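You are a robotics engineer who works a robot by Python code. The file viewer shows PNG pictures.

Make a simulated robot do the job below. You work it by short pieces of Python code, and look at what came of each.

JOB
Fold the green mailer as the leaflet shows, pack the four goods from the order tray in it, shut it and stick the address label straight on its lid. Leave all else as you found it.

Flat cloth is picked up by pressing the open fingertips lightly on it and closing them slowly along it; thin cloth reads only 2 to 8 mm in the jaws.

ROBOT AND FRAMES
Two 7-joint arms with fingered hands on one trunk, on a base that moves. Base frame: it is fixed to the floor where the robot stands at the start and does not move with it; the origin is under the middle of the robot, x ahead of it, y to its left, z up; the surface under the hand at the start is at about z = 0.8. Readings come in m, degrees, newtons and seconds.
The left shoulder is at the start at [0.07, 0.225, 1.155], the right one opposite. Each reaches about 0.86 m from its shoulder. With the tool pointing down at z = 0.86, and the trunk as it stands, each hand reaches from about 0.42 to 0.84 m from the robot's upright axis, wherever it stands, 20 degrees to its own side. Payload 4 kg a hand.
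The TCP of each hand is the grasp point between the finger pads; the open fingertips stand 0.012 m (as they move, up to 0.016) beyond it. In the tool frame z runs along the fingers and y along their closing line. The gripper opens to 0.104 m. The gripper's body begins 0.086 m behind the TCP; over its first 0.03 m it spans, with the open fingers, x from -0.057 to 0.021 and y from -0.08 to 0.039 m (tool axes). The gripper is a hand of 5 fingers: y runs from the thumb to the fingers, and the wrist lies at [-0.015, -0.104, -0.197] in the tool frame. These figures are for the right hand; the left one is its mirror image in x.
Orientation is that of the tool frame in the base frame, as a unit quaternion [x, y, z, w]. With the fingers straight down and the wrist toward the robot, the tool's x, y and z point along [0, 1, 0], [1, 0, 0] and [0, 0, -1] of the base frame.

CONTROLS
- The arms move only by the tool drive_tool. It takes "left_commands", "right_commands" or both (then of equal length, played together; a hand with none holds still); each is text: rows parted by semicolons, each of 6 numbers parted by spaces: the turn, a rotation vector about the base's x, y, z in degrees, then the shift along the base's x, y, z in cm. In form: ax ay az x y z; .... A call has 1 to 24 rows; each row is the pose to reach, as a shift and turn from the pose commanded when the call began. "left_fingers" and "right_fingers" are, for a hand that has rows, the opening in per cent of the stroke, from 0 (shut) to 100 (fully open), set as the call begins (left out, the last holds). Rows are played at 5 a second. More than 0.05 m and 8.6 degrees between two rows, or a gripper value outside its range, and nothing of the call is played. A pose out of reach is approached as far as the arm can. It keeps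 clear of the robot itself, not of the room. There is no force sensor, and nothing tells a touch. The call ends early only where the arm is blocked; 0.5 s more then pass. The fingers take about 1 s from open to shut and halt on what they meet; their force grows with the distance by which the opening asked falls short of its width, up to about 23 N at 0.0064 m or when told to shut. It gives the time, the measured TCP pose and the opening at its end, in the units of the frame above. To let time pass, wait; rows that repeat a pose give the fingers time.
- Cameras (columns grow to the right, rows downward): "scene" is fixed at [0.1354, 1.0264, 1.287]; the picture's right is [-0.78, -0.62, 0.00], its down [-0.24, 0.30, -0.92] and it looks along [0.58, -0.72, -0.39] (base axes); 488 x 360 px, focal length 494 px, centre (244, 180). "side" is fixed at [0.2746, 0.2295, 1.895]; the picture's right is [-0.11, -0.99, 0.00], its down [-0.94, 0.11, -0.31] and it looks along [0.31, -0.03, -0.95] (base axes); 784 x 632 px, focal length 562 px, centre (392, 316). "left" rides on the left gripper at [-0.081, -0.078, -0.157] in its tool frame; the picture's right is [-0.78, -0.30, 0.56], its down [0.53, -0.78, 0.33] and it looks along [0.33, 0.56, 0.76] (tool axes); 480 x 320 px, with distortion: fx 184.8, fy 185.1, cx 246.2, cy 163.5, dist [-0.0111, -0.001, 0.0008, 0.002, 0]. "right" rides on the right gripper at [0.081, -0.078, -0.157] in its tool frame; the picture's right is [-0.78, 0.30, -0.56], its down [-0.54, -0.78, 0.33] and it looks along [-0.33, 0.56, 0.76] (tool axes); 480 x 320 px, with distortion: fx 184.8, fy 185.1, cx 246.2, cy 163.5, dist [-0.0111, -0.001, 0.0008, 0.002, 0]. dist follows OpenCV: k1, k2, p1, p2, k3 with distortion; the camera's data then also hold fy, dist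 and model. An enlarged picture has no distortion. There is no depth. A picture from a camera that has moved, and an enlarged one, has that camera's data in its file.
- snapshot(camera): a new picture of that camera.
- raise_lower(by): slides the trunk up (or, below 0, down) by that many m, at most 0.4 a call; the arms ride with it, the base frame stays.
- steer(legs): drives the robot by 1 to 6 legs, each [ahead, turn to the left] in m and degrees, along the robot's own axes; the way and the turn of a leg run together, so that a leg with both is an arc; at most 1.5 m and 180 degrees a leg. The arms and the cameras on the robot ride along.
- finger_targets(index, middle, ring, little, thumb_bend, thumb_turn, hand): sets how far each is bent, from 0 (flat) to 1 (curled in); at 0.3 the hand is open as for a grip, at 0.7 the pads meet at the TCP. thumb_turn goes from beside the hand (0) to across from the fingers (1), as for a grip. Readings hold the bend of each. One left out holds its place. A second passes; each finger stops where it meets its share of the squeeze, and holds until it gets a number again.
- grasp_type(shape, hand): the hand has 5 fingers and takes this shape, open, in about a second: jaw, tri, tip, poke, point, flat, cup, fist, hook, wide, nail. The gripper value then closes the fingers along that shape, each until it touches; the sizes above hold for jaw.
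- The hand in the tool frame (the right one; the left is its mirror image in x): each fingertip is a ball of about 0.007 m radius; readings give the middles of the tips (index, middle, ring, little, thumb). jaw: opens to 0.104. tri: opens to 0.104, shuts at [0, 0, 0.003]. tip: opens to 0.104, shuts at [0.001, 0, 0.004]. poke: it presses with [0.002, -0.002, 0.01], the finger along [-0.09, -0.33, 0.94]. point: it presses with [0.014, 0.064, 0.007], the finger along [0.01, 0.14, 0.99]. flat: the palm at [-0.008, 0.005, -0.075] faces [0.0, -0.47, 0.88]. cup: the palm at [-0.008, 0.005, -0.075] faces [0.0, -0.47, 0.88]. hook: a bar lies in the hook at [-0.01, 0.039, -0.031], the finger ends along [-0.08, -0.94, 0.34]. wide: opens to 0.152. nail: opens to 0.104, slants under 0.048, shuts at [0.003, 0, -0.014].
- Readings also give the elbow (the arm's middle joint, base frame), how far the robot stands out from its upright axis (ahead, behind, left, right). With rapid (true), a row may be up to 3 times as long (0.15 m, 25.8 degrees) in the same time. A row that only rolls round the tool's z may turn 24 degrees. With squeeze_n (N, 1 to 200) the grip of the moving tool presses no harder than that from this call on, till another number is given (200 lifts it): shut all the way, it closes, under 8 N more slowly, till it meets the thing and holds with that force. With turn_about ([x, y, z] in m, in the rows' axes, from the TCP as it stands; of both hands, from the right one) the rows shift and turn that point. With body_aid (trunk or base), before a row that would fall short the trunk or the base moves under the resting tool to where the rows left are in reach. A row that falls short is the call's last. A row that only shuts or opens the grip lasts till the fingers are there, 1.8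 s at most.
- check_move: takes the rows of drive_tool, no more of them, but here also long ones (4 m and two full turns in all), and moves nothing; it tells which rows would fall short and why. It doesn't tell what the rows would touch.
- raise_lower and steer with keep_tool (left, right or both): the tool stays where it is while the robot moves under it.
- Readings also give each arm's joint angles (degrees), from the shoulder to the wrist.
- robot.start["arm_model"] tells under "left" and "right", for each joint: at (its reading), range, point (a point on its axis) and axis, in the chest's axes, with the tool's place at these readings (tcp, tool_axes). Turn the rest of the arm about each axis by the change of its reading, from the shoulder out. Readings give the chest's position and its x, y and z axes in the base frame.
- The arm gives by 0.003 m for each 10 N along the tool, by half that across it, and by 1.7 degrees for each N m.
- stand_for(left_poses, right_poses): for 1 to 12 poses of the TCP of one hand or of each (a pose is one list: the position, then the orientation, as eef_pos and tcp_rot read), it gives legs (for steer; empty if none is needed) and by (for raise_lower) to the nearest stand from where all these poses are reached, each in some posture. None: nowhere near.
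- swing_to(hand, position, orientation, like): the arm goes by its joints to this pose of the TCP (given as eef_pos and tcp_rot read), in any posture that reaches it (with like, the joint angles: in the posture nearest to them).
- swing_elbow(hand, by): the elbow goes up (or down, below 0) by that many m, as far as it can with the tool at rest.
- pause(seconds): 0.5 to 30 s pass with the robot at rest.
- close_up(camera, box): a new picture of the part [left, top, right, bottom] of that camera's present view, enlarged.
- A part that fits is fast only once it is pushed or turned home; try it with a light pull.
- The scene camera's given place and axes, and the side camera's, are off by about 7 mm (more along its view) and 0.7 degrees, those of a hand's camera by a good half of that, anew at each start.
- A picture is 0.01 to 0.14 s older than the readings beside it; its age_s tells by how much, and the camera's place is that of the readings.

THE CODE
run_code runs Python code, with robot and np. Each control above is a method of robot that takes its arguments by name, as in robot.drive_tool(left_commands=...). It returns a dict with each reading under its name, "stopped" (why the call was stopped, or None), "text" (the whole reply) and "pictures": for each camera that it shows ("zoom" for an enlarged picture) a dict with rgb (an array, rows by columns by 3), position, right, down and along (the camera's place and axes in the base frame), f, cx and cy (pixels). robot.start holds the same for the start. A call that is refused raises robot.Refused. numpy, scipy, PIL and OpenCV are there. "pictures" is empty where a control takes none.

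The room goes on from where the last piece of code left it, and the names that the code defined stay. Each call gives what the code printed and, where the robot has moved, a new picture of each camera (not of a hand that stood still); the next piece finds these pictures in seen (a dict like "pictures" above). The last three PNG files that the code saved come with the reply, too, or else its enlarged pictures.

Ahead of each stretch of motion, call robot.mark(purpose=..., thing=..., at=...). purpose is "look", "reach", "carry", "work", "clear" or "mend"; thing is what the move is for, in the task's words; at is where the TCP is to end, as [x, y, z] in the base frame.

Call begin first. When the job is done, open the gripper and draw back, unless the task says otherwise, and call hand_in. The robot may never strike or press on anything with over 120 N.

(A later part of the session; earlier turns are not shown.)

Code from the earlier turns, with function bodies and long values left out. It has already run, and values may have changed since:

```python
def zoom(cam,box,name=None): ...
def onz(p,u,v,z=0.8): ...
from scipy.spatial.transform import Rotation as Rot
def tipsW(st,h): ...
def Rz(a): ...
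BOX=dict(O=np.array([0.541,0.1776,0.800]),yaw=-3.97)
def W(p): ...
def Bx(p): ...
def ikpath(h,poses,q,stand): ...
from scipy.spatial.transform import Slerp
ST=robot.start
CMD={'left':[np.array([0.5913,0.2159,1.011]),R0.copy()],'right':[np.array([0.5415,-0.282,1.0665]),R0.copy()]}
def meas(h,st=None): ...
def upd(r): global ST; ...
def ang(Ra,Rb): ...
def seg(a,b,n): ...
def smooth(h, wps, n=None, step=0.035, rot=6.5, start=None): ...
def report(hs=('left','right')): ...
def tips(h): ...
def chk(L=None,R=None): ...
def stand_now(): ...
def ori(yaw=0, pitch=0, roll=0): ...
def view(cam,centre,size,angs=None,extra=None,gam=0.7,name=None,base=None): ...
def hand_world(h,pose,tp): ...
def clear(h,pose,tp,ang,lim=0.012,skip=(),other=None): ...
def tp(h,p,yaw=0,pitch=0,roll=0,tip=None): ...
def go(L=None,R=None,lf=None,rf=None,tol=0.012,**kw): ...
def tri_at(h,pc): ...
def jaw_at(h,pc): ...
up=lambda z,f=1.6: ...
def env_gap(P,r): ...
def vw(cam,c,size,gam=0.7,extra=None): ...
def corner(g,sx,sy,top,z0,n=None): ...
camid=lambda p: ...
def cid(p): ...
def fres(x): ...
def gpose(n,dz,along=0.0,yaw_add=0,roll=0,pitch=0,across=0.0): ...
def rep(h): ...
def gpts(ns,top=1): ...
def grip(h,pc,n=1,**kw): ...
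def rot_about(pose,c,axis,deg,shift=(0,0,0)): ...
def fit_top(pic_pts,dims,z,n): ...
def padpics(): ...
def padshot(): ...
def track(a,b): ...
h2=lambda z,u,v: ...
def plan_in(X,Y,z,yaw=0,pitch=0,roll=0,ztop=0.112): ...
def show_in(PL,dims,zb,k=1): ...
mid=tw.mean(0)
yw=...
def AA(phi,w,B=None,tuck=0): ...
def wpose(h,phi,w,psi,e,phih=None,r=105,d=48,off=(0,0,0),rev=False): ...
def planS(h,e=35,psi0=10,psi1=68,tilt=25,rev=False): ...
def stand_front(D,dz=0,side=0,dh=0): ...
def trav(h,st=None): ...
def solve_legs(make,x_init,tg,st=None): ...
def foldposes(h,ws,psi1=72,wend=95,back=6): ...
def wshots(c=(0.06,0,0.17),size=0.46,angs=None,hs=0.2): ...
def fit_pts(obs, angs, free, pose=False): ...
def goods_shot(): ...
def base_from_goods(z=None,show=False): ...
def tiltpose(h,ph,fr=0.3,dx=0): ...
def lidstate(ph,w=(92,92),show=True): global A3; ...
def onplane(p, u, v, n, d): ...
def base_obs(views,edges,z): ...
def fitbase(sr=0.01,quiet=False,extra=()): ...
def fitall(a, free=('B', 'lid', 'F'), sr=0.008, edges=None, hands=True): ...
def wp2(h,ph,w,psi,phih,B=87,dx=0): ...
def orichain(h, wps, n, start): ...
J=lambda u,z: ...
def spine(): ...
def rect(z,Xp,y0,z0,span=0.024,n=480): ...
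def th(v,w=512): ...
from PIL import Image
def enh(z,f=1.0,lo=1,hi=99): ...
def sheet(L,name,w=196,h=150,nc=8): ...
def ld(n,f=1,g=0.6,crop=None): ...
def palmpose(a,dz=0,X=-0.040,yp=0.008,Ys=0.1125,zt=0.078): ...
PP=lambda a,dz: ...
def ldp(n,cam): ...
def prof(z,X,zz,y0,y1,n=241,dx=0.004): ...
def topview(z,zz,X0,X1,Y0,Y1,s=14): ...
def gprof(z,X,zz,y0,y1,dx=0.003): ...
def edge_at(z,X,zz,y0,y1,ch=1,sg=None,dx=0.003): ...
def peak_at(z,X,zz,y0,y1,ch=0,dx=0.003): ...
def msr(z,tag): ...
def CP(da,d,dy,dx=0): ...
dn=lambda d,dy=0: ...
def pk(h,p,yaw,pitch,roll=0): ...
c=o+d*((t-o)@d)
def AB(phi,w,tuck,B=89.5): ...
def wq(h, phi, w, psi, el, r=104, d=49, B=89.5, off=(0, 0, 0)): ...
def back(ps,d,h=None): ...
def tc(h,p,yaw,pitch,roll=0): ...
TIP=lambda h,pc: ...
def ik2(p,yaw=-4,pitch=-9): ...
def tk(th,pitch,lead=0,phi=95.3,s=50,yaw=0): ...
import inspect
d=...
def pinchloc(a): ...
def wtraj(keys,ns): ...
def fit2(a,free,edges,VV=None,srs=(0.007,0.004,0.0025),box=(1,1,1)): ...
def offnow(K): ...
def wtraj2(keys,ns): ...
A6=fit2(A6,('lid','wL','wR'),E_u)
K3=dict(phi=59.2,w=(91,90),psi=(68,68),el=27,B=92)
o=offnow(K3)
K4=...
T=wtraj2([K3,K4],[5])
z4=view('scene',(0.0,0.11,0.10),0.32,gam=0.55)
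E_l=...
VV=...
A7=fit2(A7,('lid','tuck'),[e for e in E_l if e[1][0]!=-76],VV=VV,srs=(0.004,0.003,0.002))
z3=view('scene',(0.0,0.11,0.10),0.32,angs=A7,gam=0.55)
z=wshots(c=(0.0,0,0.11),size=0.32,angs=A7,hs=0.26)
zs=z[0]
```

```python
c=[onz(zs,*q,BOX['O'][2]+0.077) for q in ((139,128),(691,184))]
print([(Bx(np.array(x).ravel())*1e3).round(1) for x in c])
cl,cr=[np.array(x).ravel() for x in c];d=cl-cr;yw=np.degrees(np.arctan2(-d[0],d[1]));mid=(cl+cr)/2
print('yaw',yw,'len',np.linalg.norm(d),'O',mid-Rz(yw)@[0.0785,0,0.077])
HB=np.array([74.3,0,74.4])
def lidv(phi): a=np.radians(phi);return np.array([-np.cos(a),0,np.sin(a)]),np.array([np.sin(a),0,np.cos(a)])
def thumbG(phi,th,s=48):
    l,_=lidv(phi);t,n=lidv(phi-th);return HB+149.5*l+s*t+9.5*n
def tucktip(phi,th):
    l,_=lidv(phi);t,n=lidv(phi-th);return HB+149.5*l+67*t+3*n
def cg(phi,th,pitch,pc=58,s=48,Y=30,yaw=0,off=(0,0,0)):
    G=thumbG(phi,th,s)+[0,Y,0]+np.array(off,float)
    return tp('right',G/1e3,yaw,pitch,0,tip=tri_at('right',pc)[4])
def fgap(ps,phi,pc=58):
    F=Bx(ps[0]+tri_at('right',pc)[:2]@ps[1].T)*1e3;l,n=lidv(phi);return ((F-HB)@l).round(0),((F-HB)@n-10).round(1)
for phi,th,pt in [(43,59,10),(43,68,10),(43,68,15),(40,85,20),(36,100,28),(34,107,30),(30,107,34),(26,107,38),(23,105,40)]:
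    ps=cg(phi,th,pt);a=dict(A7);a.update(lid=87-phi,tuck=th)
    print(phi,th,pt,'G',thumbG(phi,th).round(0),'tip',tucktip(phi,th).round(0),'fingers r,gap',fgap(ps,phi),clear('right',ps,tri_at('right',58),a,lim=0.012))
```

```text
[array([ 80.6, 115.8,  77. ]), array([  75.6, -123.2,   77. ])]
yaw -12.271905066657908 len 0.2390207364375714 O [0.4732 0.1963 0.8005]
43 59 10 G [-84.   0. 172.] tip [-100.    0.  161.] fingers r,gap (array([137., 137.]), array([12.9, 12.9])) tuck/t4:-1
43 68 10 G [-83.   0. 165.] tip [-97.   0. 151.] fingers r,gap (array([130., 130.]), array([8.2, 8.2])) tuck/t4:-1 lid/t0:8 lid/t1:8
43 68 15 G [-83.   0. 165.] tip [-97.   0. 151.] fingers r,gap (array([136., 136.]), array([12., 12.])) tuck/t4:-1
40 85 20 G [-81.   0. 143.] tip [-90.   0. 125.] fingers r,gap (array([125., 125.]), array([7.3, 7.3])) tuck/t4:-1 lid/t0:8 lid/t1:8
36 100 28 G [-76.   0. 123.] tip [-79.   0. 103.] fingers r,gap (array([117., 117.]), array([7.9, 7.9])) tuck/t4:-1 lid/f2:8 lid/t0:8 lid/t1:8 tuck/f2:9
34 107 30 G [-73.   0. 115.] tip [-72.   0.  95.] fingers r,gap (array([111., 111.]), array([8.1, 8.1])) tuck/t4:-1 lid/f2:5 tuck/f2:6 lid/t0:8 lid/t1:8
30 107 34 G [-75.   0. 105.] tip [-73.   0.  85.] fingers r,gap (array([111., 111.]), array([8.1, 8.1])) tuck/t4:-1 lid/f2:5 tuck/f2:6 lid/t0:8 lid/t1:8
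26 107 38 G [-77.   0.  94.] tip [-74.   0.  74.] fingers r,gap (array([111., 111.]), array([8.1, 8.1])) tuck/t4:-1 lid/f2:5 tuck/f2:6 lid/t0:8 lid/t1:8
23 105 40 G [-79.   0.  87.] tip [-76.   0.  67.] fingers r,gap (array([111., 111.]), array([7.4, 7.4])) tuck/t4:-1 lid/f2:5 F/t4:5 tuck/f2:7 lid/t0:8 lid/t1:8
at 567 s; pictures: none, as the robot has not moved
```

```python
BOX['O']=np.array([0.4738,0.1966,0.8005]);BOX['yaw']=-11.9
PC=48
def cg(phi,th,pitch,pc=None,s=48,Y=30,yaw=0,off=(0,0,0)):
    G=thumbG(phi,th,s)+[0,Y,0]+np.array(off,float)
    return tp('right',G/1e3,yaw,pitch,0,tip=jaw_at('right',pc or PC)[4])
def fgap(ps,phi,pc=None):
    F=Bx(ps[0]+jaw_at('right',pc or PC)[:4]@ps[1].T)*1e3;l,n=lidv(phi);return ((F-HB)@l).round(0),((F-HB)@n-10).round(1)
for phi,th,pt in [(43,59,10),(43,66,4),(43,66,10),(40,85,14),(36,100,24),(34,107,29),(30,107,33),(26,107,37),(23,105,39)]:
    ps=cg(phi,th,pt);a=dict(A7);a.update(lid=87-phi,tuck=th)
    print(phi,th,pt,(Bx(ps[0])*1e3).round(0),'fingers r,gap',fgap(ps,phi),clear('right',ps,jaw_at('right',PC),a,lim=0.010))
A7.update(tuck=58,lid=44)
tlL=(tipsW(ST,'left')-meas('left')[0])@meas('left')[1];OL=hand_world('left',meas('left'),tlL)
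Rw0=CMD['right'][1];p0=Bx(meas('right')[0])*1e3
P1=(W((p0+[-62,-42,8])/1e3),Rw0)
Pq=cg(43,58,8,off=(-5,0,38))
Rm=Slerp([0,1],Rot.from_matrix([Rw0,Pq[1]]))
c1=(W(np.array([-135,-185,150])/1e3),Rm(0.15).as_matrix());c2=(W(np.array([-100,-150,290])/1e3),Rm(0.7).as_matrix())
L1=seg(CMD['right'],P1,3);L2=smooth('right',[c1,c2,Pq],start=P1,step=0.04,rot=7.5)
for ps in L1+L2: print((Bx(ps[0])*1e3).round(0),clear('right',ps,tri_at('right',25),A7,lim=0.02,other=OL))
chk(R=(L1+L2)[:24])
```

```text
43 59 10 [-52.  30. 180.] fingers r,gap (array([142., 142., 145., 157.]), array([ 5. ,  4.7,  7.9, 16.8])) tuck/t4:-1 lid/t1:5 lid/t0:5 lid/t2:8 tuck/t1:10 tuck/t0:10
43 66 4 [-50.  30. 171.] fingers r,gap (array([133., 132., 135., 146.]), array([-3.2, -3.5, -0.1, 10.1])) lid/t1:-3 lid/t0:-3 tuck/t4:-1 lid/t2:0
43 66 10 [-51.  30. 175.] fingers r,gap (array([138., 137., 140., 153.]), array([ 1.3,  1. ,  4.2, 13.1])) tuck/t4:-1 lid/t1:1 lid/t0:1 lid/t2:4 tuck/t0:9 tuck/t1:10
40 85 14 [-50.  30. 154.] fingers r,gap (array([124., 124., 126., 139.]), array([-5.1, -5.3, -2.2,  6.5])) lid/t1:-5 lid/t0:-5 lid/t2:-2 tuck/t4:-1 lid/t3:7 lid/f0:8 lid/f1:9
36 100 24 [-47.  30. 139.] fingers r,gap (array([117., 117., 120., 133.]), array([-3.2, -3.4, -0.6,  6.8])) lid/t1:-3 lid/t0:-3 tuck/t4:-1 lid/t2:-0 lid/t3:7 lid/f0:9
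34 107 29 [-45.  30. 133.] fingers r,gap (array([114., 114., 117., 131.]), array([-1.3, -1.5,  1.2,  7.8])) lid/t1:-1 lid/t0:-1 tuck/t4:-1 lid/t2:1 lid/t3:8
30 107 33 [-49.  30. 125.] fingers r,gap (array([114., 114., 117., 131.]), array([-1.3, -1.5,  1.2,  7.8])) lid/t1:-1 lid/t0:-1 tuck/t4:-1 lid/t2:1 lid/t3:8
26 107 37 [-52.  30. 116.] fingers r,gap (array([114., 114., 117., 131.]), array([-1.3, -1.5,  1.2,  7.8])) lid/t1:-1 lid/t0:-1 tuck/t4:-1 lid/t2:1 lid/t3:8
23 105 39 [-55.  30. 109.] fingers r,gap (array([115., 114., 118., 131.]), array([-2. , -2.2,  0.6,  7.4])) lid/t1:-2 lid/t0:-2 tuck/t4:-1 lid/t2:1 F/t4:5 lid/t3:8 lid/f0:10
[ -56. -121.  108.] wR/t4:1 wR/f4:14 wR/t0:20
[ -78. -136.  113.] wR/t4:19
[ -99. -150.  118.] 
[-108. -158.  130.] 
[-112. -162.  143.] 
[-114. -162.  157.] 
[-114. -159.  172.] 
[-112. -154.  188.] 
[-109. -144.  203.] 
[-104. -131.  216.] 
[ -98. -114.  227.] 
[-91. -94. 235.] 
[-84. -71. 238.] 
[-77. -46. 238.] 
[-69. -20. 234.] 
[-62.   6. 227.] 
[-57.  30. 218.] 
right hand would fall short: row 7, 8, 9, 10, 11, 12, 13 (row 7: joint 4 at its end (1 is at the shoulder); short by 0.017 m and 6.0 degrees; another posture of the arm reaches the last pose; with body_aid the robot looks for a place from which the rows are in reach)
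right fingertips at the last pose, as now bent (base frame): [[0.433, 0.244, 1.016], [0.424, 0.225, 1.018], [0.406, 0.216, 1.085], [0.401, 0.205, 1.089], [0.417, 0.241, 1.016]]
at 567 s; pictures: scene, side
```

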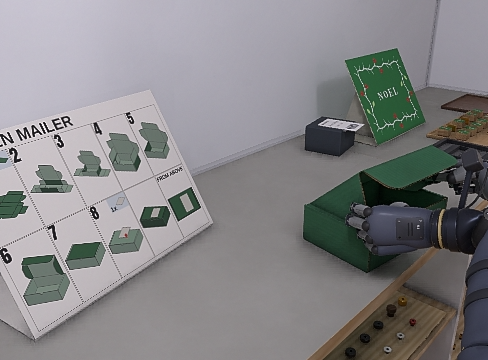

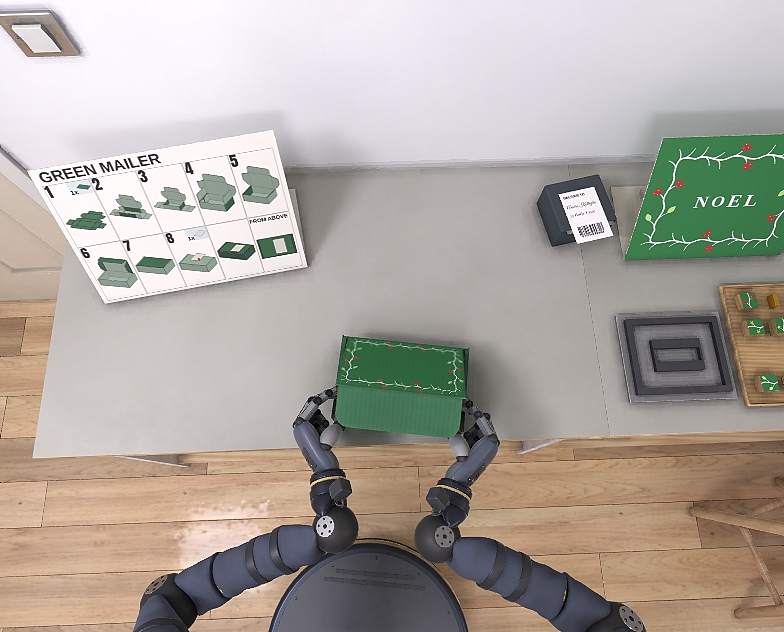

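```python
P1=(W((p0+[-50,-48,4])/1e3),Rw0)
for c1p,c2p,f1,f2 in [((-85,-200,130),(-45,-170,290),0.1,0.75),((-80,-205,135),(-20,-150,290),0.1,0.8)]:
    c1=(W(np.array(c1p)/1e3),Rm(f1).as_matrix());c2=(W(np.array(c2p)/1e3),Rm(f2).as_matrix())
    L1=seg(CMD['right'],P1,3);L2=smooth('right',[c1,c2,Pq],start=P1,step=0.04,rot=7.5)
    for ps in L1+L2: print((Bx(ps[0])*1e3).round(0),clear('right',ps,tri_at('right',25),A7,lim=0.025,other=OL))
    L3=seg(Pq,cg(43,66,11),3)+[cg(*k) for k in [(41,76,14),(40,85,19),(38,93,23),(36,100,27),(34,107,30),(30,107,34),(26,107,38),(23,105,40)]]
    chk(R=(L1+L2+L3)[:24])
```

```text
(h, pos, R, q0, stand, w=0.002)
[ -52. -123.  107.] wR/t4:-2 wR/f4:9 sR/t4:20 wR/t0:22 iR/t4:22 oR/t4:24 oR/t1:24
[ -70. -140.  110.] wR/t4:13 sR/t4:21 oR/t4:24 iR/t4:24
[ -87. -156.  114.] 
[ -85. -169.  125.] 
[ -82. -173.  137.] 
[ -79. -174.  151.] 
[ -75. -172.  165.] 
[ -71. -166.  181.] 
[ -67. -157.  196.] 
[ -64. -144.  210.] 
[ -60. -126.  222.] 
[ -57. -105.  231.] 
[-56. -80. 236.] 
[-55. -53. 236.] 
[-55. -23. 233.] 
[-55.   5. 226.] 
[-57.  30. 218.] 
every row is in reach
right fingertips at the last pose, as now bent (base frame): [[0.443, 0.242, 0.941], [0.433, 0.223, 0.941], [0.395, 0.219, 1.0], [0.389, 0.208, 1.002], [0.427, 0.238, 0.936]]
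[ -52. -123.  107.] wR/t4:-2 wR/f4:9 sR/t4:20 wR/t0:22 iR/t4:22 oR/t4:24 oR/t1:24
[ -70. -140.  110.] wR/t4:13 sR/t4:21 oR/t4:24 iR/t4:24
[ -87. -156.  114.] 
[ -83. -169.  126.] 
[ -78. -173.  138.] 
[ -73. -173.  151.] 
[ -68. -170.  166.] 
[ -63. -163.  181.] 
[ -57. -154.  195.] 
[ -53. -140.  209.] 
[ -49. -123.  221.] 
[ -46. -102.  230.] 
[-45. -78. 236.] 
[-46. -52. 237.] 
[-48. -22. 234.] 
[-52.   5. 227.] 
[-57.  30. 218.] 
every row is in reach
right fingertips at the last pose, as now bent (base frame): [[0.443, 0.242, 0.941], [0.433, 0.223, 0.941], [0.395, 0.219, 1.0], [0.389, 0.208, 1.002], [0.427, 0.238, 0.936]]
at 567 s; pictures: scene, side
```

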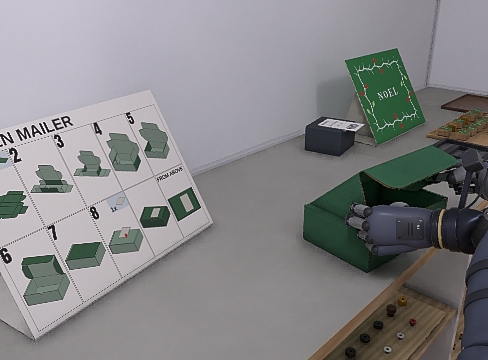

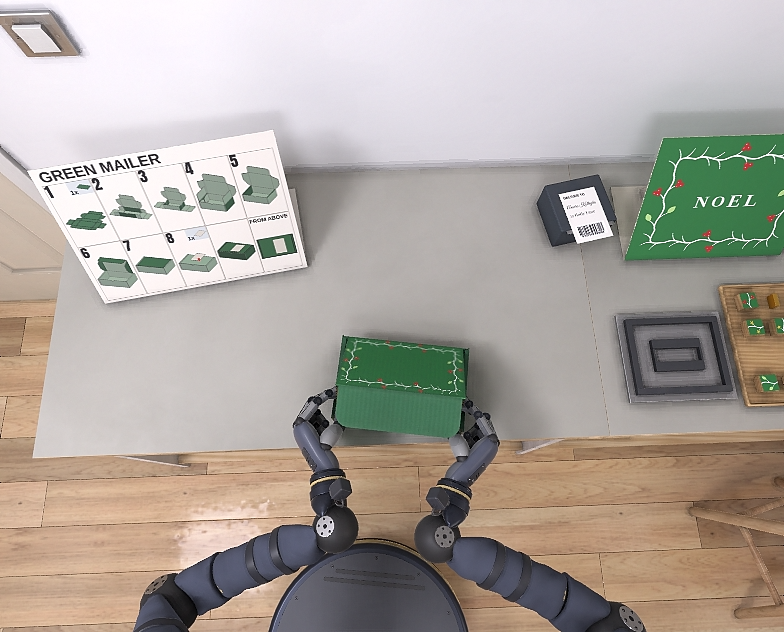

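```python
def leftroute(yaw=72,pitch=8,Yb=48,Xb=97,zb=56):
    p0L=Bx(meas('left')[0])*1e3;R0L=CMD['left'][1]
    La=[(W((p0L+d)/1e3),R0L) for d in ([-22,6,3],[-38,26,6],[-42,52,10])]
    BS=tc('left',(Xb,Yb,zb),yaw,pitch);BSa=tc('left',(Xb+12,Yb+4,zb+45),yaw,pitch)
    Rmid=ori(-10,25,0)
    ws=[(W(np.array([-60,230,130])/1e3),Slerp([0,1],Rot.from_matrix([R0L,Rmid]))(0.7).as_matrix()),(W(np.array([90,230,140])/1e3),ori(-25,12,0)),(W(np.array([135,90,135])/1e3),BS[1]),BSa]
    Lb=smooth('left',ws,start=La[-1],step=0.04,rot=7.5)
    return La,Lb,BS
La,Lb,BS=leftroute()
ORr=hand_world('right',cg(43,66,11),jaw_at('right',PC))
for ps in La+Lb+[BS]: print((Bx(ps[0])*1e3).round(0),clear('left',ps,tri_at('left',20),A7,lim=0.02,other=ORr))
print('shut',clear('left',BS,tri_at('left',0),A7,lim=0.02,other=ORr))
print(len(La+Lb),ang(CMD['left'][1],BS[1]))
LL=La+Lb+[BS]
chk(L=LL[:3]+LL[4::2]+[BS])
for x in ikpath('left',LL[::2],np.array(ST['left_joint angles']),stand_now()): print(x)
```

```text
[-61. 117. 104.] wL/t4:6 wL/t0:13 sL/t1:15 oL/t1:16 wL/f4:18 wL/t1:18 sL/t4:19
[-77. 137. 107.] wL/t4:18 sL/t4:19
[-81. 163. 111.] 
[-79. 168. 113.] 
[-76. 174. 114.] 
[-72. 179. 116.] 
[-67. 184. 117.] 
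[-61. 189. 119.] HAND:cam/cam:50
[-54. 194. 121.] HAND:cam/cam:47
[-44. 197. 123.] HAND:cam/cam:45
[-33. 200. 125.] HAND:cam/cam:43
[-20. 202. 127.] HAND:cam/cam:42
[ -6. 202. 129.] HAND:cam/cam:44
[  9. 199. 130.] HAND:cam/cam:47
[ 25. 195. 131.] 
[ 41. 188. 132.] 
[ 56. 178. 132.] 
[ 70. 167. 132.] 
[ 82. 155. 131.] 
[ 93. 141. 129.] 
[102. 127. 127.] 
[109. 111. 124.] 
[113.  94. 120.] 
[115.  74. 114.] 
[109.  52. 101.] 
[97. 48. 56.] B/f4:0 B/t4:1 lid/f4:1 lid/t4:7 B/t0:9 B/f0:11 lid/thenar:11
shut B/f4:5 B/t4:5 lid/f4:5 B/t0:6 B/f0:8 lid/t4:8 lid/f0:10
25 140.44342523261045
every row is in reach
left fingertips at the last pose, as now bent (base frame): [[0.569, 0.219, 0.855], [0.586, 0.221, 0.854], [0.601, 0.24, 0.922], [0.613, 0.243, 0.926], [0.578, 0.234, 0.854]]
(array([  1.,   6., -38., 119., -55., -68., 129.]), np.float64(0.0), array([0.04, 0.57, 0.83]), 25)
(array([ -6.,   9., -30., 127., -51., -62., 124.]), np.float64(0.0), array([0.  , 0.59, 0.83]), 17)
(array([ -5.,  12., -27., 129., -43., -60., 112.]), np.float64(0.0), array([0.01, 0.61, 0.84]), 15)
(array([ -3.,  17., -24., 130., -32., -58.,  99.]), np.float64(0.0), array([0.03, 0.63, 0.84]), 14)
(array([  1.,  24., -21., 129., -18., -57.,  86.]), np.float64(0.0), array([0.06, 0.66, 0.86]), 15)
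(array([  9.,  33., -22., 126.,  -2., -55.,  73.]), np.float64(0.0), array([0.11, 0.7 , 0.89]), 18)
(array([ 22.,  42., -29., 119.,  16., -51.,  60.]), np.float64(0.0), array([0.16, 0.73, 0.93]), 25)
(array([ 38.,  46., -40., 109.,  37., -46.,  41.]), np.float64(0.0), array([0.21, 0.74, 0.98]), 35)
(array([ 50.,  43., -47.,  96.,  58., -46.,  14.]), np.float64(0.0), array([0.25, 0.71, 1.01]), 48)
(array([ 58.,  35., -51.,  81.,  73., -52., -11.]), np.float64(0.0), array([0.29, 0.67, 1.03]), 58)
(array([ 65.,  26., -52.,  66.,  82., -58., -30.]), np.float64(0.0), array([0.31, 0.62, 1.04]), 49)
(array([ 70.,  17., -55.,  51.,  88., -64., -46.]), np.float64(0.0), array([0.33, 0.57, 1.06]), 40)
(array([ 72.,   9., -57.,  40.,  91., -66., -55.]), np.float64(0.0), array([0.33, 0.52, 1.07]), 32)
at 567 s; pictures: scene, side
```

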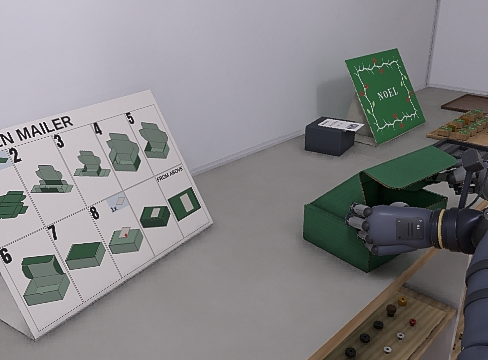

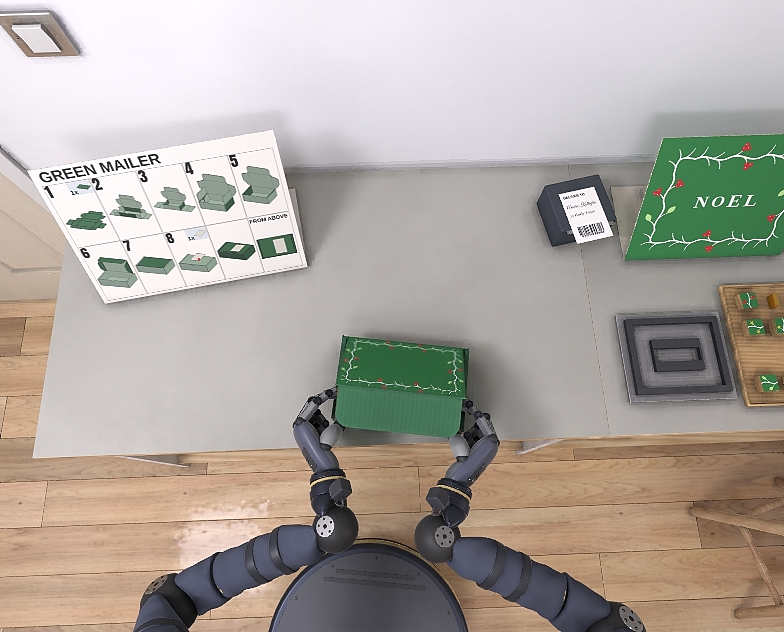

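```python
YG=18
Pq=cg(44,58,9,Y=YG,off=(-5,0,40))
L1=[(W((p0+d)/1e3),Rw0) for d in ([-22,-6,2],[-40,-26,4],[-50,-50,8])]
c1=(W(np.array((-85,-200,135))/1e3),Rm(0.1).as_matrix());c2=(W(np.array((-45,-170,295))/1e3),Rm(0.75).as_matrix())
L2=smooth('right',[c1,c2,Pq],start=L1[-1],step=0.042,rot=7.8)
robot.mark(purpose='clear',thing='right wing of the lid',at=list(map(float,L1[-1][0])))
grip('right',25)
report();
ok=go(R=L1,tol=0.015)
print(ok);report()
z=wshots(c=(0.0,0,0.11),size=0.42,angs=A7,hs=0.3)
```

```text
left tcp(box) [-37.5 110.  100.7] err mm [0.4 2.  2.1] deg [-0.6  0.1  0.4] w 0.0 q [ 20  19 -56 114 -46 -85 145] el [0.15 0.61 0.87]
right tcp(box) [ -35.8 -106.7  105.1] err mm [-0.9  0.6  1.2] deg [-0.   0.1  0.1] w 0.0273 q [ 28  33 -64 120 -36 -89 154] el [ 0.04 -0.09  0.91]
t 569.0 chest z 1.1615
True
left tcp(box) [-37.9 107.3 100. ] err mm [-0.6 -0.6  1.4] deg [-0.4  0.   0.3] w 0.0 q [ 21  20 -57 115 -45 -85 146] el [0.16 0.62 0.87]
right tcp(box) [ -87.9 -158.3  119.1] err mm [-0.9  0.2  1.6] deg [-0.   0.1  0.1] w 0.0271 q [ 22  45 -63 132 -37 -91 156] el [-0.01 -0.14  0.94]
t 570.2 chest z 1.161
at 570 s; pictures: scene, right, left, side, a.png, b.png
```

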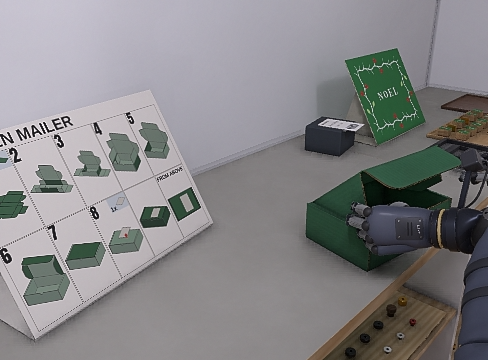

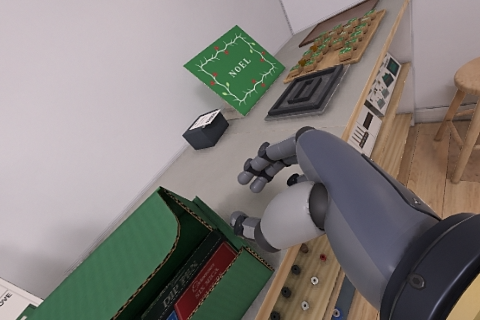

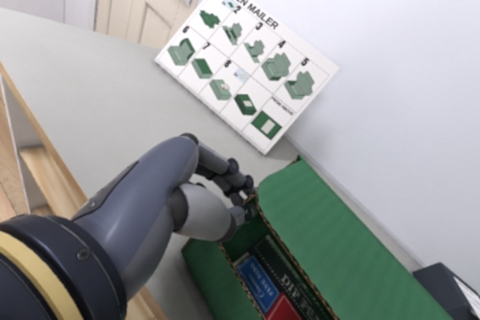

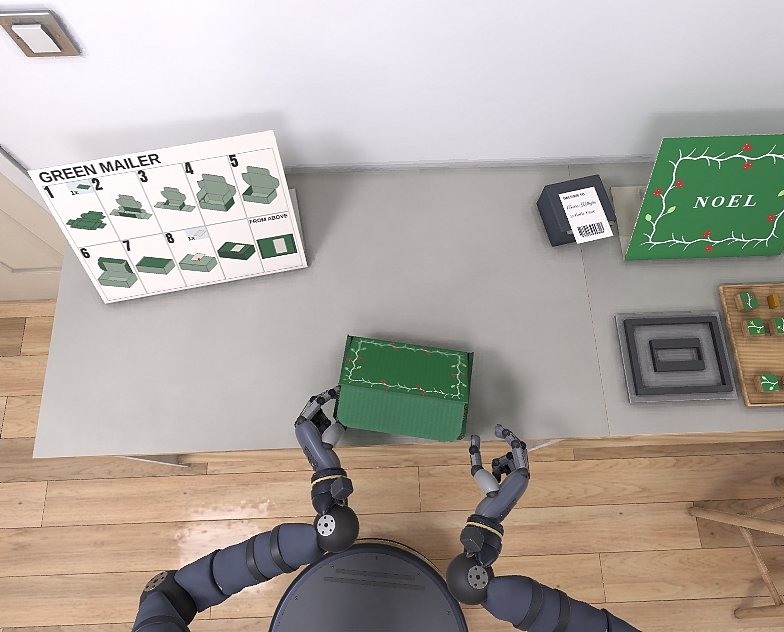

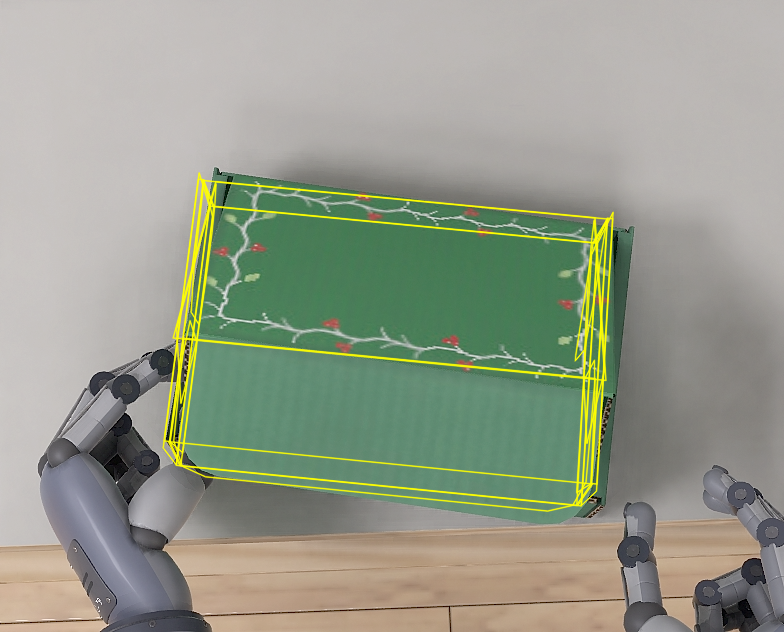

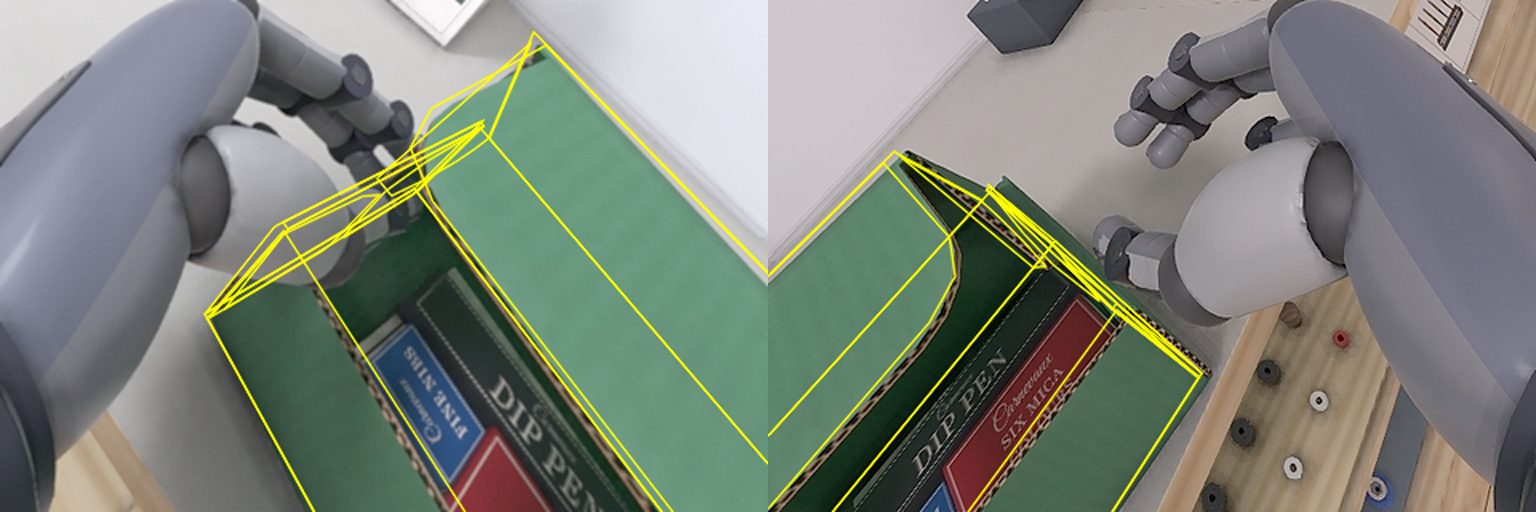

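```python
def backfit(zs,ql,qr,set_=True):
    cl,cr=[onz(zs,*q,BOX['O'][2]+0.077) for q in (ql,qr)];d=cl-cr;yw=np.degrees(np.arctan2(-d[0],d[1]));O=(cl+cr)/2-Rz(yw)@[0.078,0,0.077]
    print('yaw %.2f len %.4f'%(yw,np.linalg.norm(d)),O.round(4))
    if set_: BOX['O']=O;BOX['yaw']=yw
backfit(z[0],(215,168.5),(634,227))
A8=fit2(A7,('lid','tuck'),[e for e in E_l if e[1][0]!=-76],VV=[('side',zoom('side',[315,325,480,458])),('scene',zoom('scene',[290,140,470,273])),('left',zoom('left',[180,140,450,320])),('right',zoom('right',[40,140,310,320]))],srs=(0.004,0.003,0.002),box=(1,0,0))
z=wshots(c=(0.0,0,0.11),size=0.32,angs=A8,hs=0.3)
Pq=cg(44,58,9,Y=YG,off=(-5,0,40))
L2=smooth('right',[c1,c2,Pq],step=0.042,rot=7.8)
OL=hand_world('left',meas('left'),tlL)
for ps in L2: print((Bx(ps[0])*1e3).round(0),clear('right',ps,tri_at('right',25),A8,lim=0.03,other=OL))
```

```text
yaw -14.50 len 0.2388 [0.4703 0.1903 0.8005]
box [0.4724 0.1903 0.8005] -14.5 [27, 35, 5, 9] med 0.16 {'lid': 45.2, 'tuck': 55.3} phi 41.8
[ -77. -167.  129.] 
[ -75. -171.  141.] 
[ -71. -172.  154.] 
[ -68. -170.  169.] 
[ -64. -165.  184.] 
[ -60. -156.  200.] 
[ -57. -144.  214.] 
[ -54. -129.  226.] 
[ -52. -109.  235.] 
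[-51. -87. 240.] 
[-50. -62. 242.] 
[-51. -33. 239.] 
[-53.  -7. 232.] 
[-55.  18. 224.]
at 570 s; pictures: a.png, b.png
```

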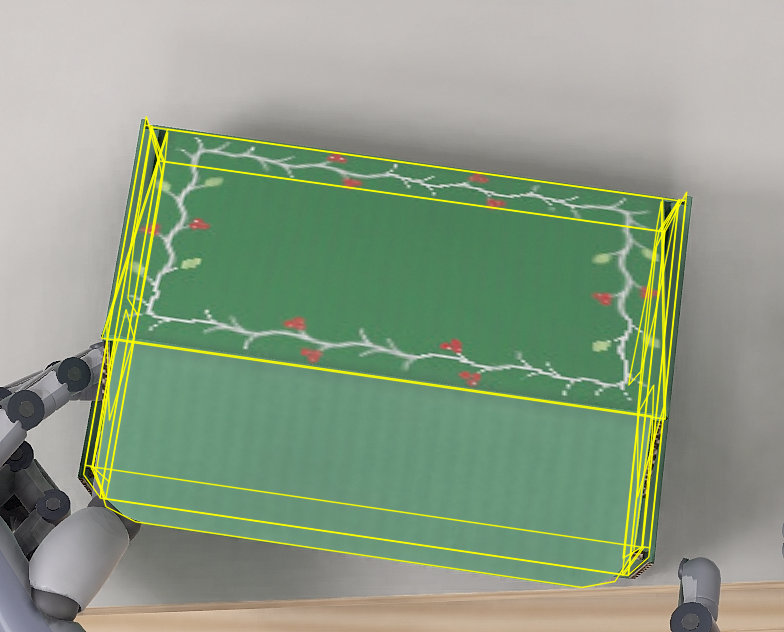

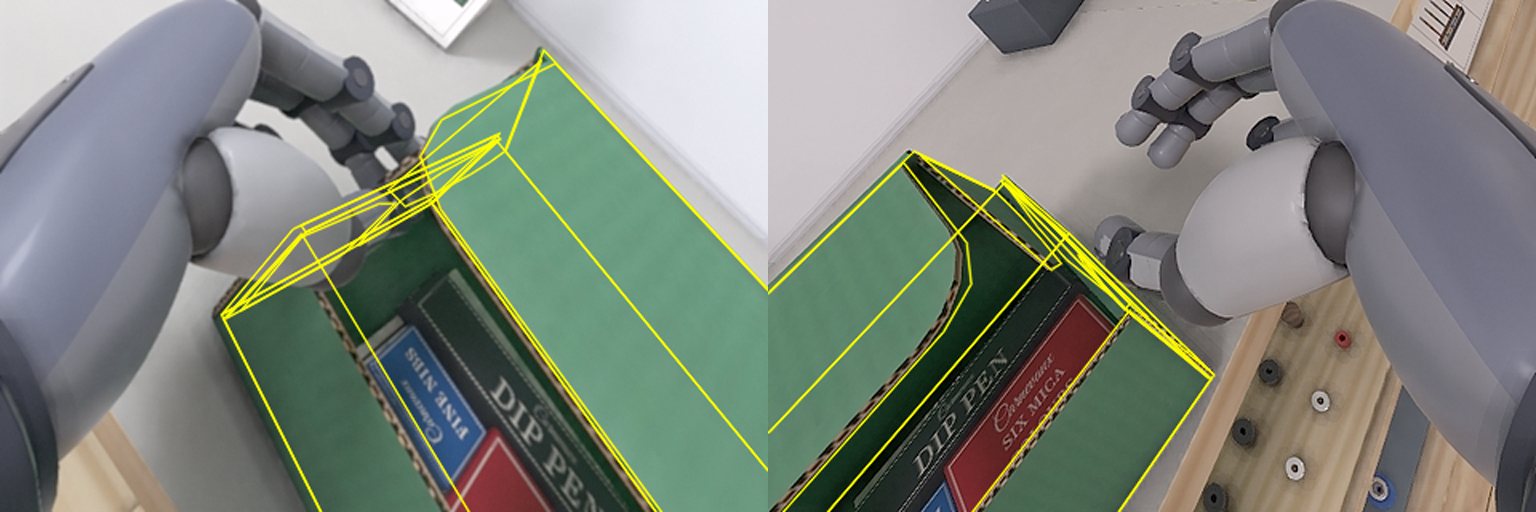

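```python
Pq=cg(42,56,9,Y=YG,off=(-5,0,38));L2=smooth('right',[c1,c2,Pq],step=0.042,rot=7.8)
robot.mark(purpose='reach',thing='tuck flap of the lid',at=list(map(float,cg(42,62,9,Y=YG)[0])))
ok=go(R=L2)
if ok: upd(robot.grasp_type(shape='jaw',hand='right'))
report()
z=wshots(c=(0.0,0,0.11),size=0.42,angs=A8,hs=0.3)
```

```text
left tcp(box) [-43.1 112.1 101.1] err mm [-0.6 -0.4  2.5] deg [-0.2  0.1  0.3] w 0.0 q [ 21  20 -57 114 -45 -85 146] el [0.15 0.62 0.87]
right tcp(box) [-58.3  18.1 219.8] err mm [0.2 0.  2.1] deg [-0.  -0.2  0.1] w 0.096 q [  76   19  -69  113   35 -107   78] el [ 0.22 -0.04  1.1 ]
t 574.4 chest z 1.1633
at 575 s; pictures: scene, right, side, a.png, b.png
```

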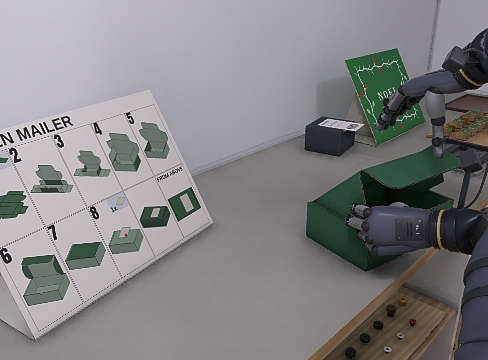

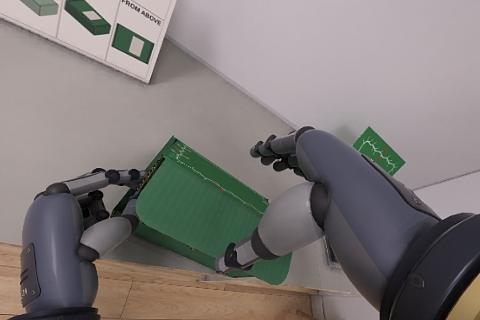

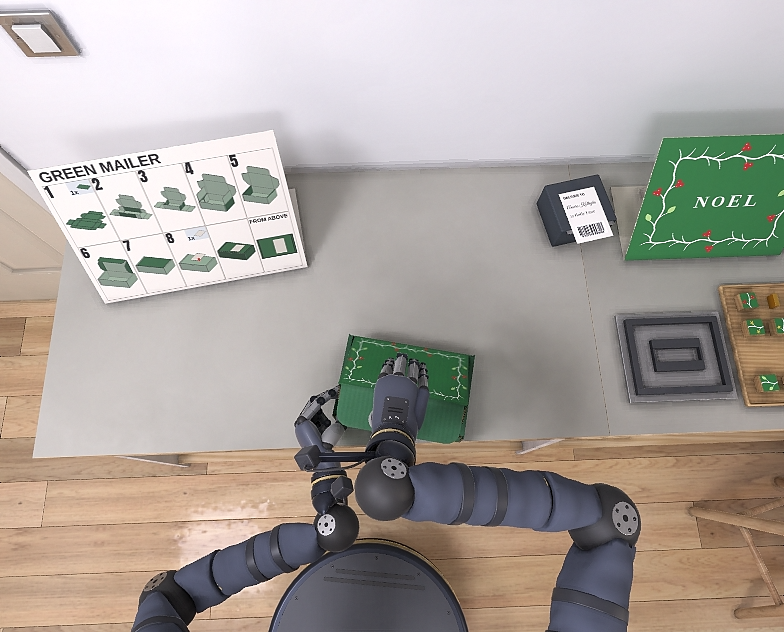

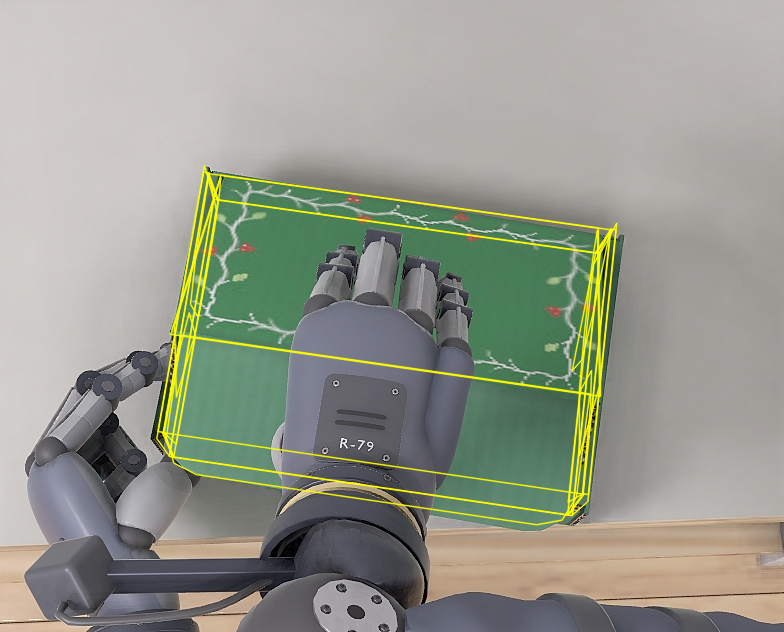

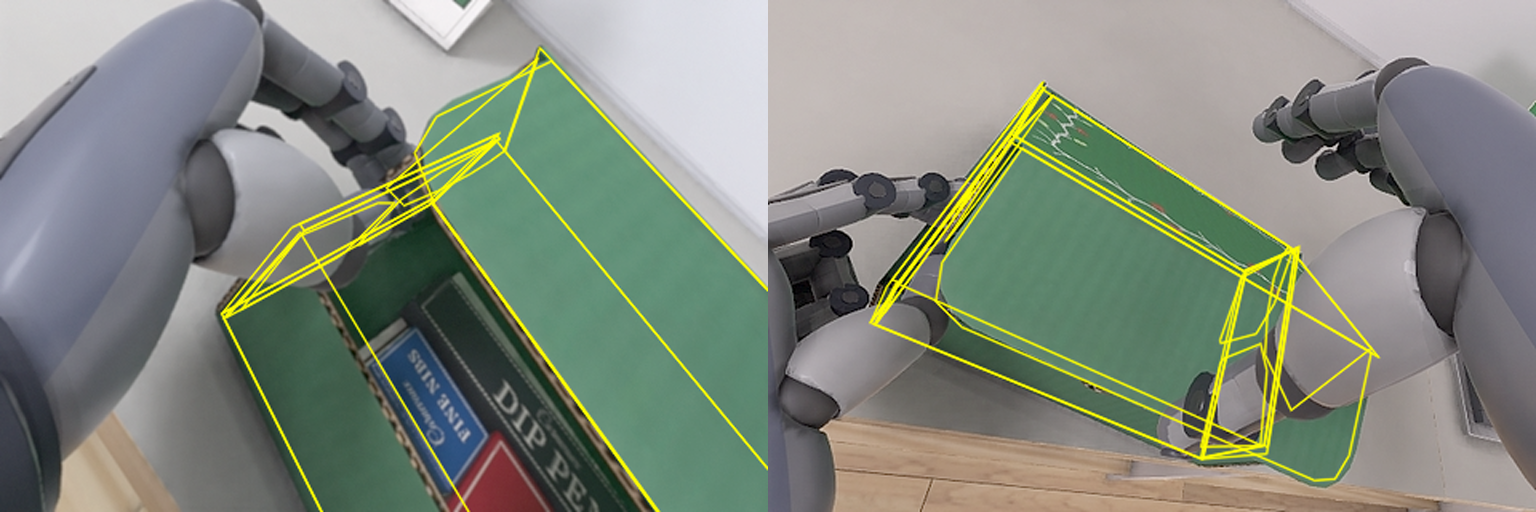

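```python
backfit(z[0],(206.5,167.5),(624,235));BOX['O']=BOX['O']+Rz(BOX['yaw'])@[0.002,0,0]
G1=cg(42,62,8,Y=YG);print(fgap(G1,42))
L=seg(CMD['right'],G1,4);L=[L[0],L[1],L[2],seg(L[2],G1,2)[0],G1]
ok=go(R=L,rf=PC)
report();print(tips('right'))
A8.update(tuck=61)
z=wshots(c=(0.0,0,0.11),size=0.42,angs=A8,hs=0.3)
z3=view('scene',(-0.03,0.06,0.13),0.32,angs=A8,gam=0.55);Image.fromarray(up(z3)).save('c.png')
```

```text
yaw -15.78 len 0.2386 [0.4686 0.1901 0.8005]
(array([138., 138., 140., 152.]), array([ 1.2,  0.9,  4.2, 13.8]))
left tcp(box) [-44.  112.  100.8] err mm [-0.8 -0.8  2.2] deg [-0.1 -0.   0.3] w 0.0 q [ 21  20 -57 114 -45 -85 146] el [0.15 0.62 0.87]
right tcp(box) [-53.3  16.3 176.2] err mm [-0.9 -1.5  2.2] deg [0.3 0.1 0.2] w 0.0492 q [  72   19  -72  112   32 -104   80] el [ 0.21 -0.04  1.07]
t 578.6 chest z 1.1633
[[-21.3  23.1 177. ]
 [-20.7   5.7 177. ]
 [-21.2 -11.9 180.6]
 [-20.6 -25.5 192. ]
 [-84.7  16.3 169.6]]
at 579 s; pictures: scene, right, side, a.png, b.png, c.png
```

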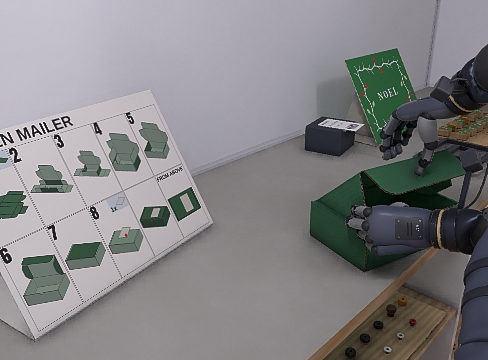

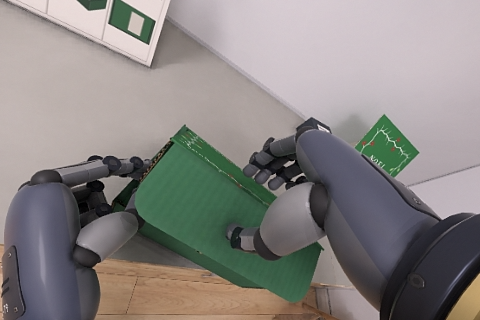

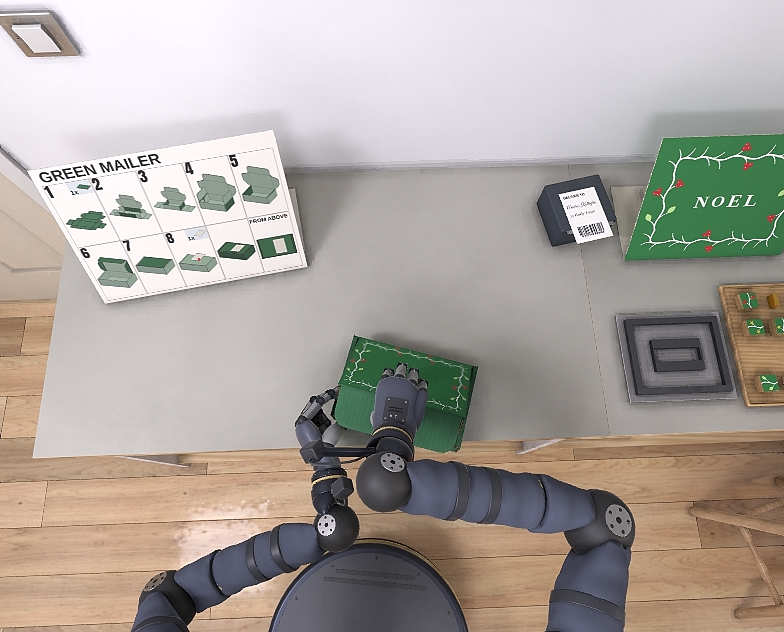

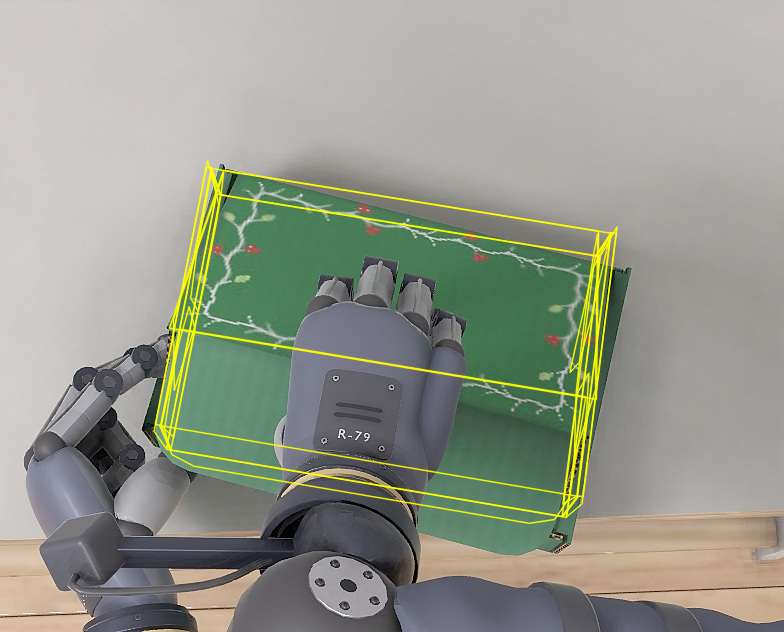

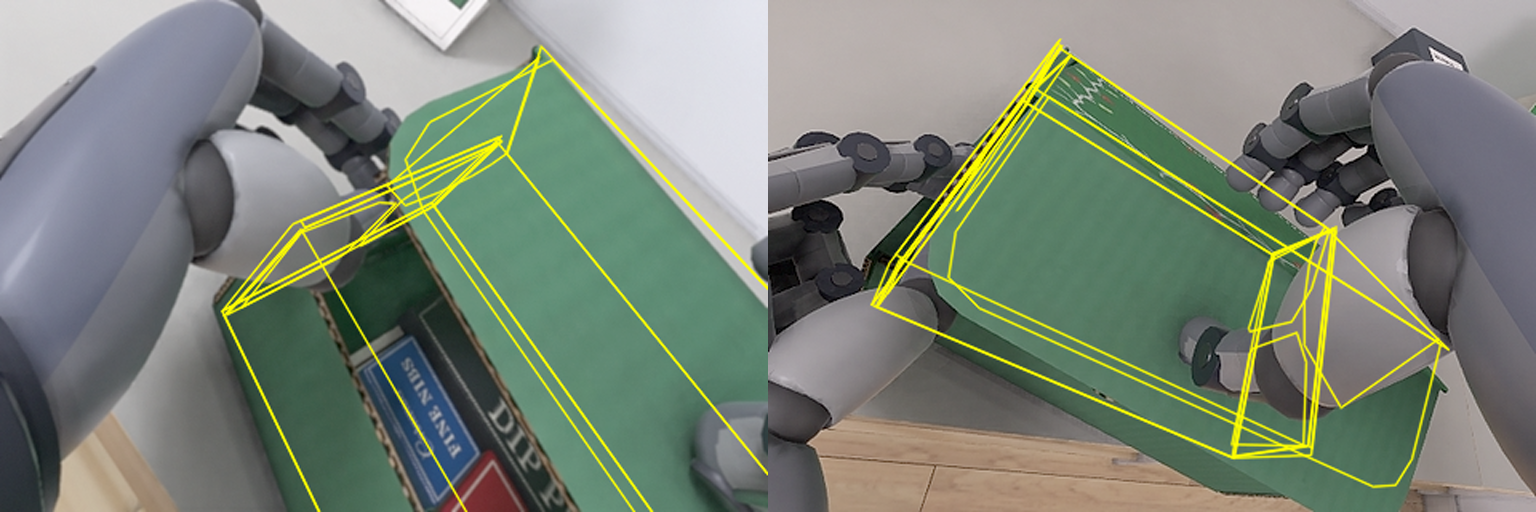

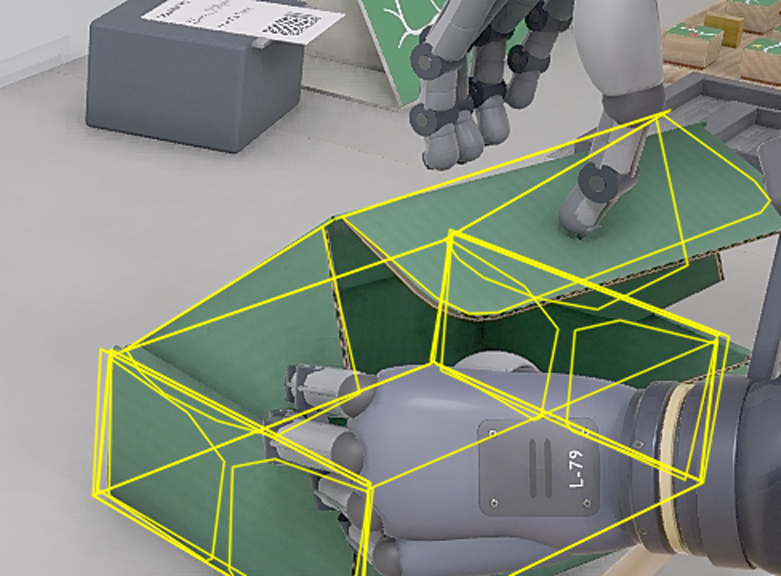

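```python
robot.mark(purpose='clear',thing='left wing of the lid',at=list(map(float,W(np.array([-0.085,0.16,0.11])))))
grip('left',20)
report();print(tips('left'))
z=wshots(c=(0.0,0,0.11),size=0.42,angs=None,hs=0.3)
z3=view('scene',(-0.03,0.06,0.11),0.32,gam=0.55);Image.fromarray(up(z3)).save('c.png')
```

```text
left tcp(box) [-44.4 112.4 100.9] err mm [-1.1 -0.3  2.3] deg [-0.  -0.  -0.2] w 0.0205 q [ 21  20 -57 114 -45 -85 146] el [0.16 0.62 0.87]
right tcp(box) [-51.9  19.3 176.4] err mm [1.3 1.  2.4] deg [0.1 0.1 0.1] w 0.0504 q [  72   19  -72  112   32 -104   80] el [ 0.21 -0.04  1.07]
t 580.2 chest z 1.1633
[[ -32.2  125.8  108.5]
 [ -38.7  129.2   91.6]
 [-105.1  127.3   96. ]
 [-116.2  128.9   86.2]
 [ -48.4   94.    98.5]]
at 580 s; pictures: scene, left, side, a.png, b.png, c.png
```

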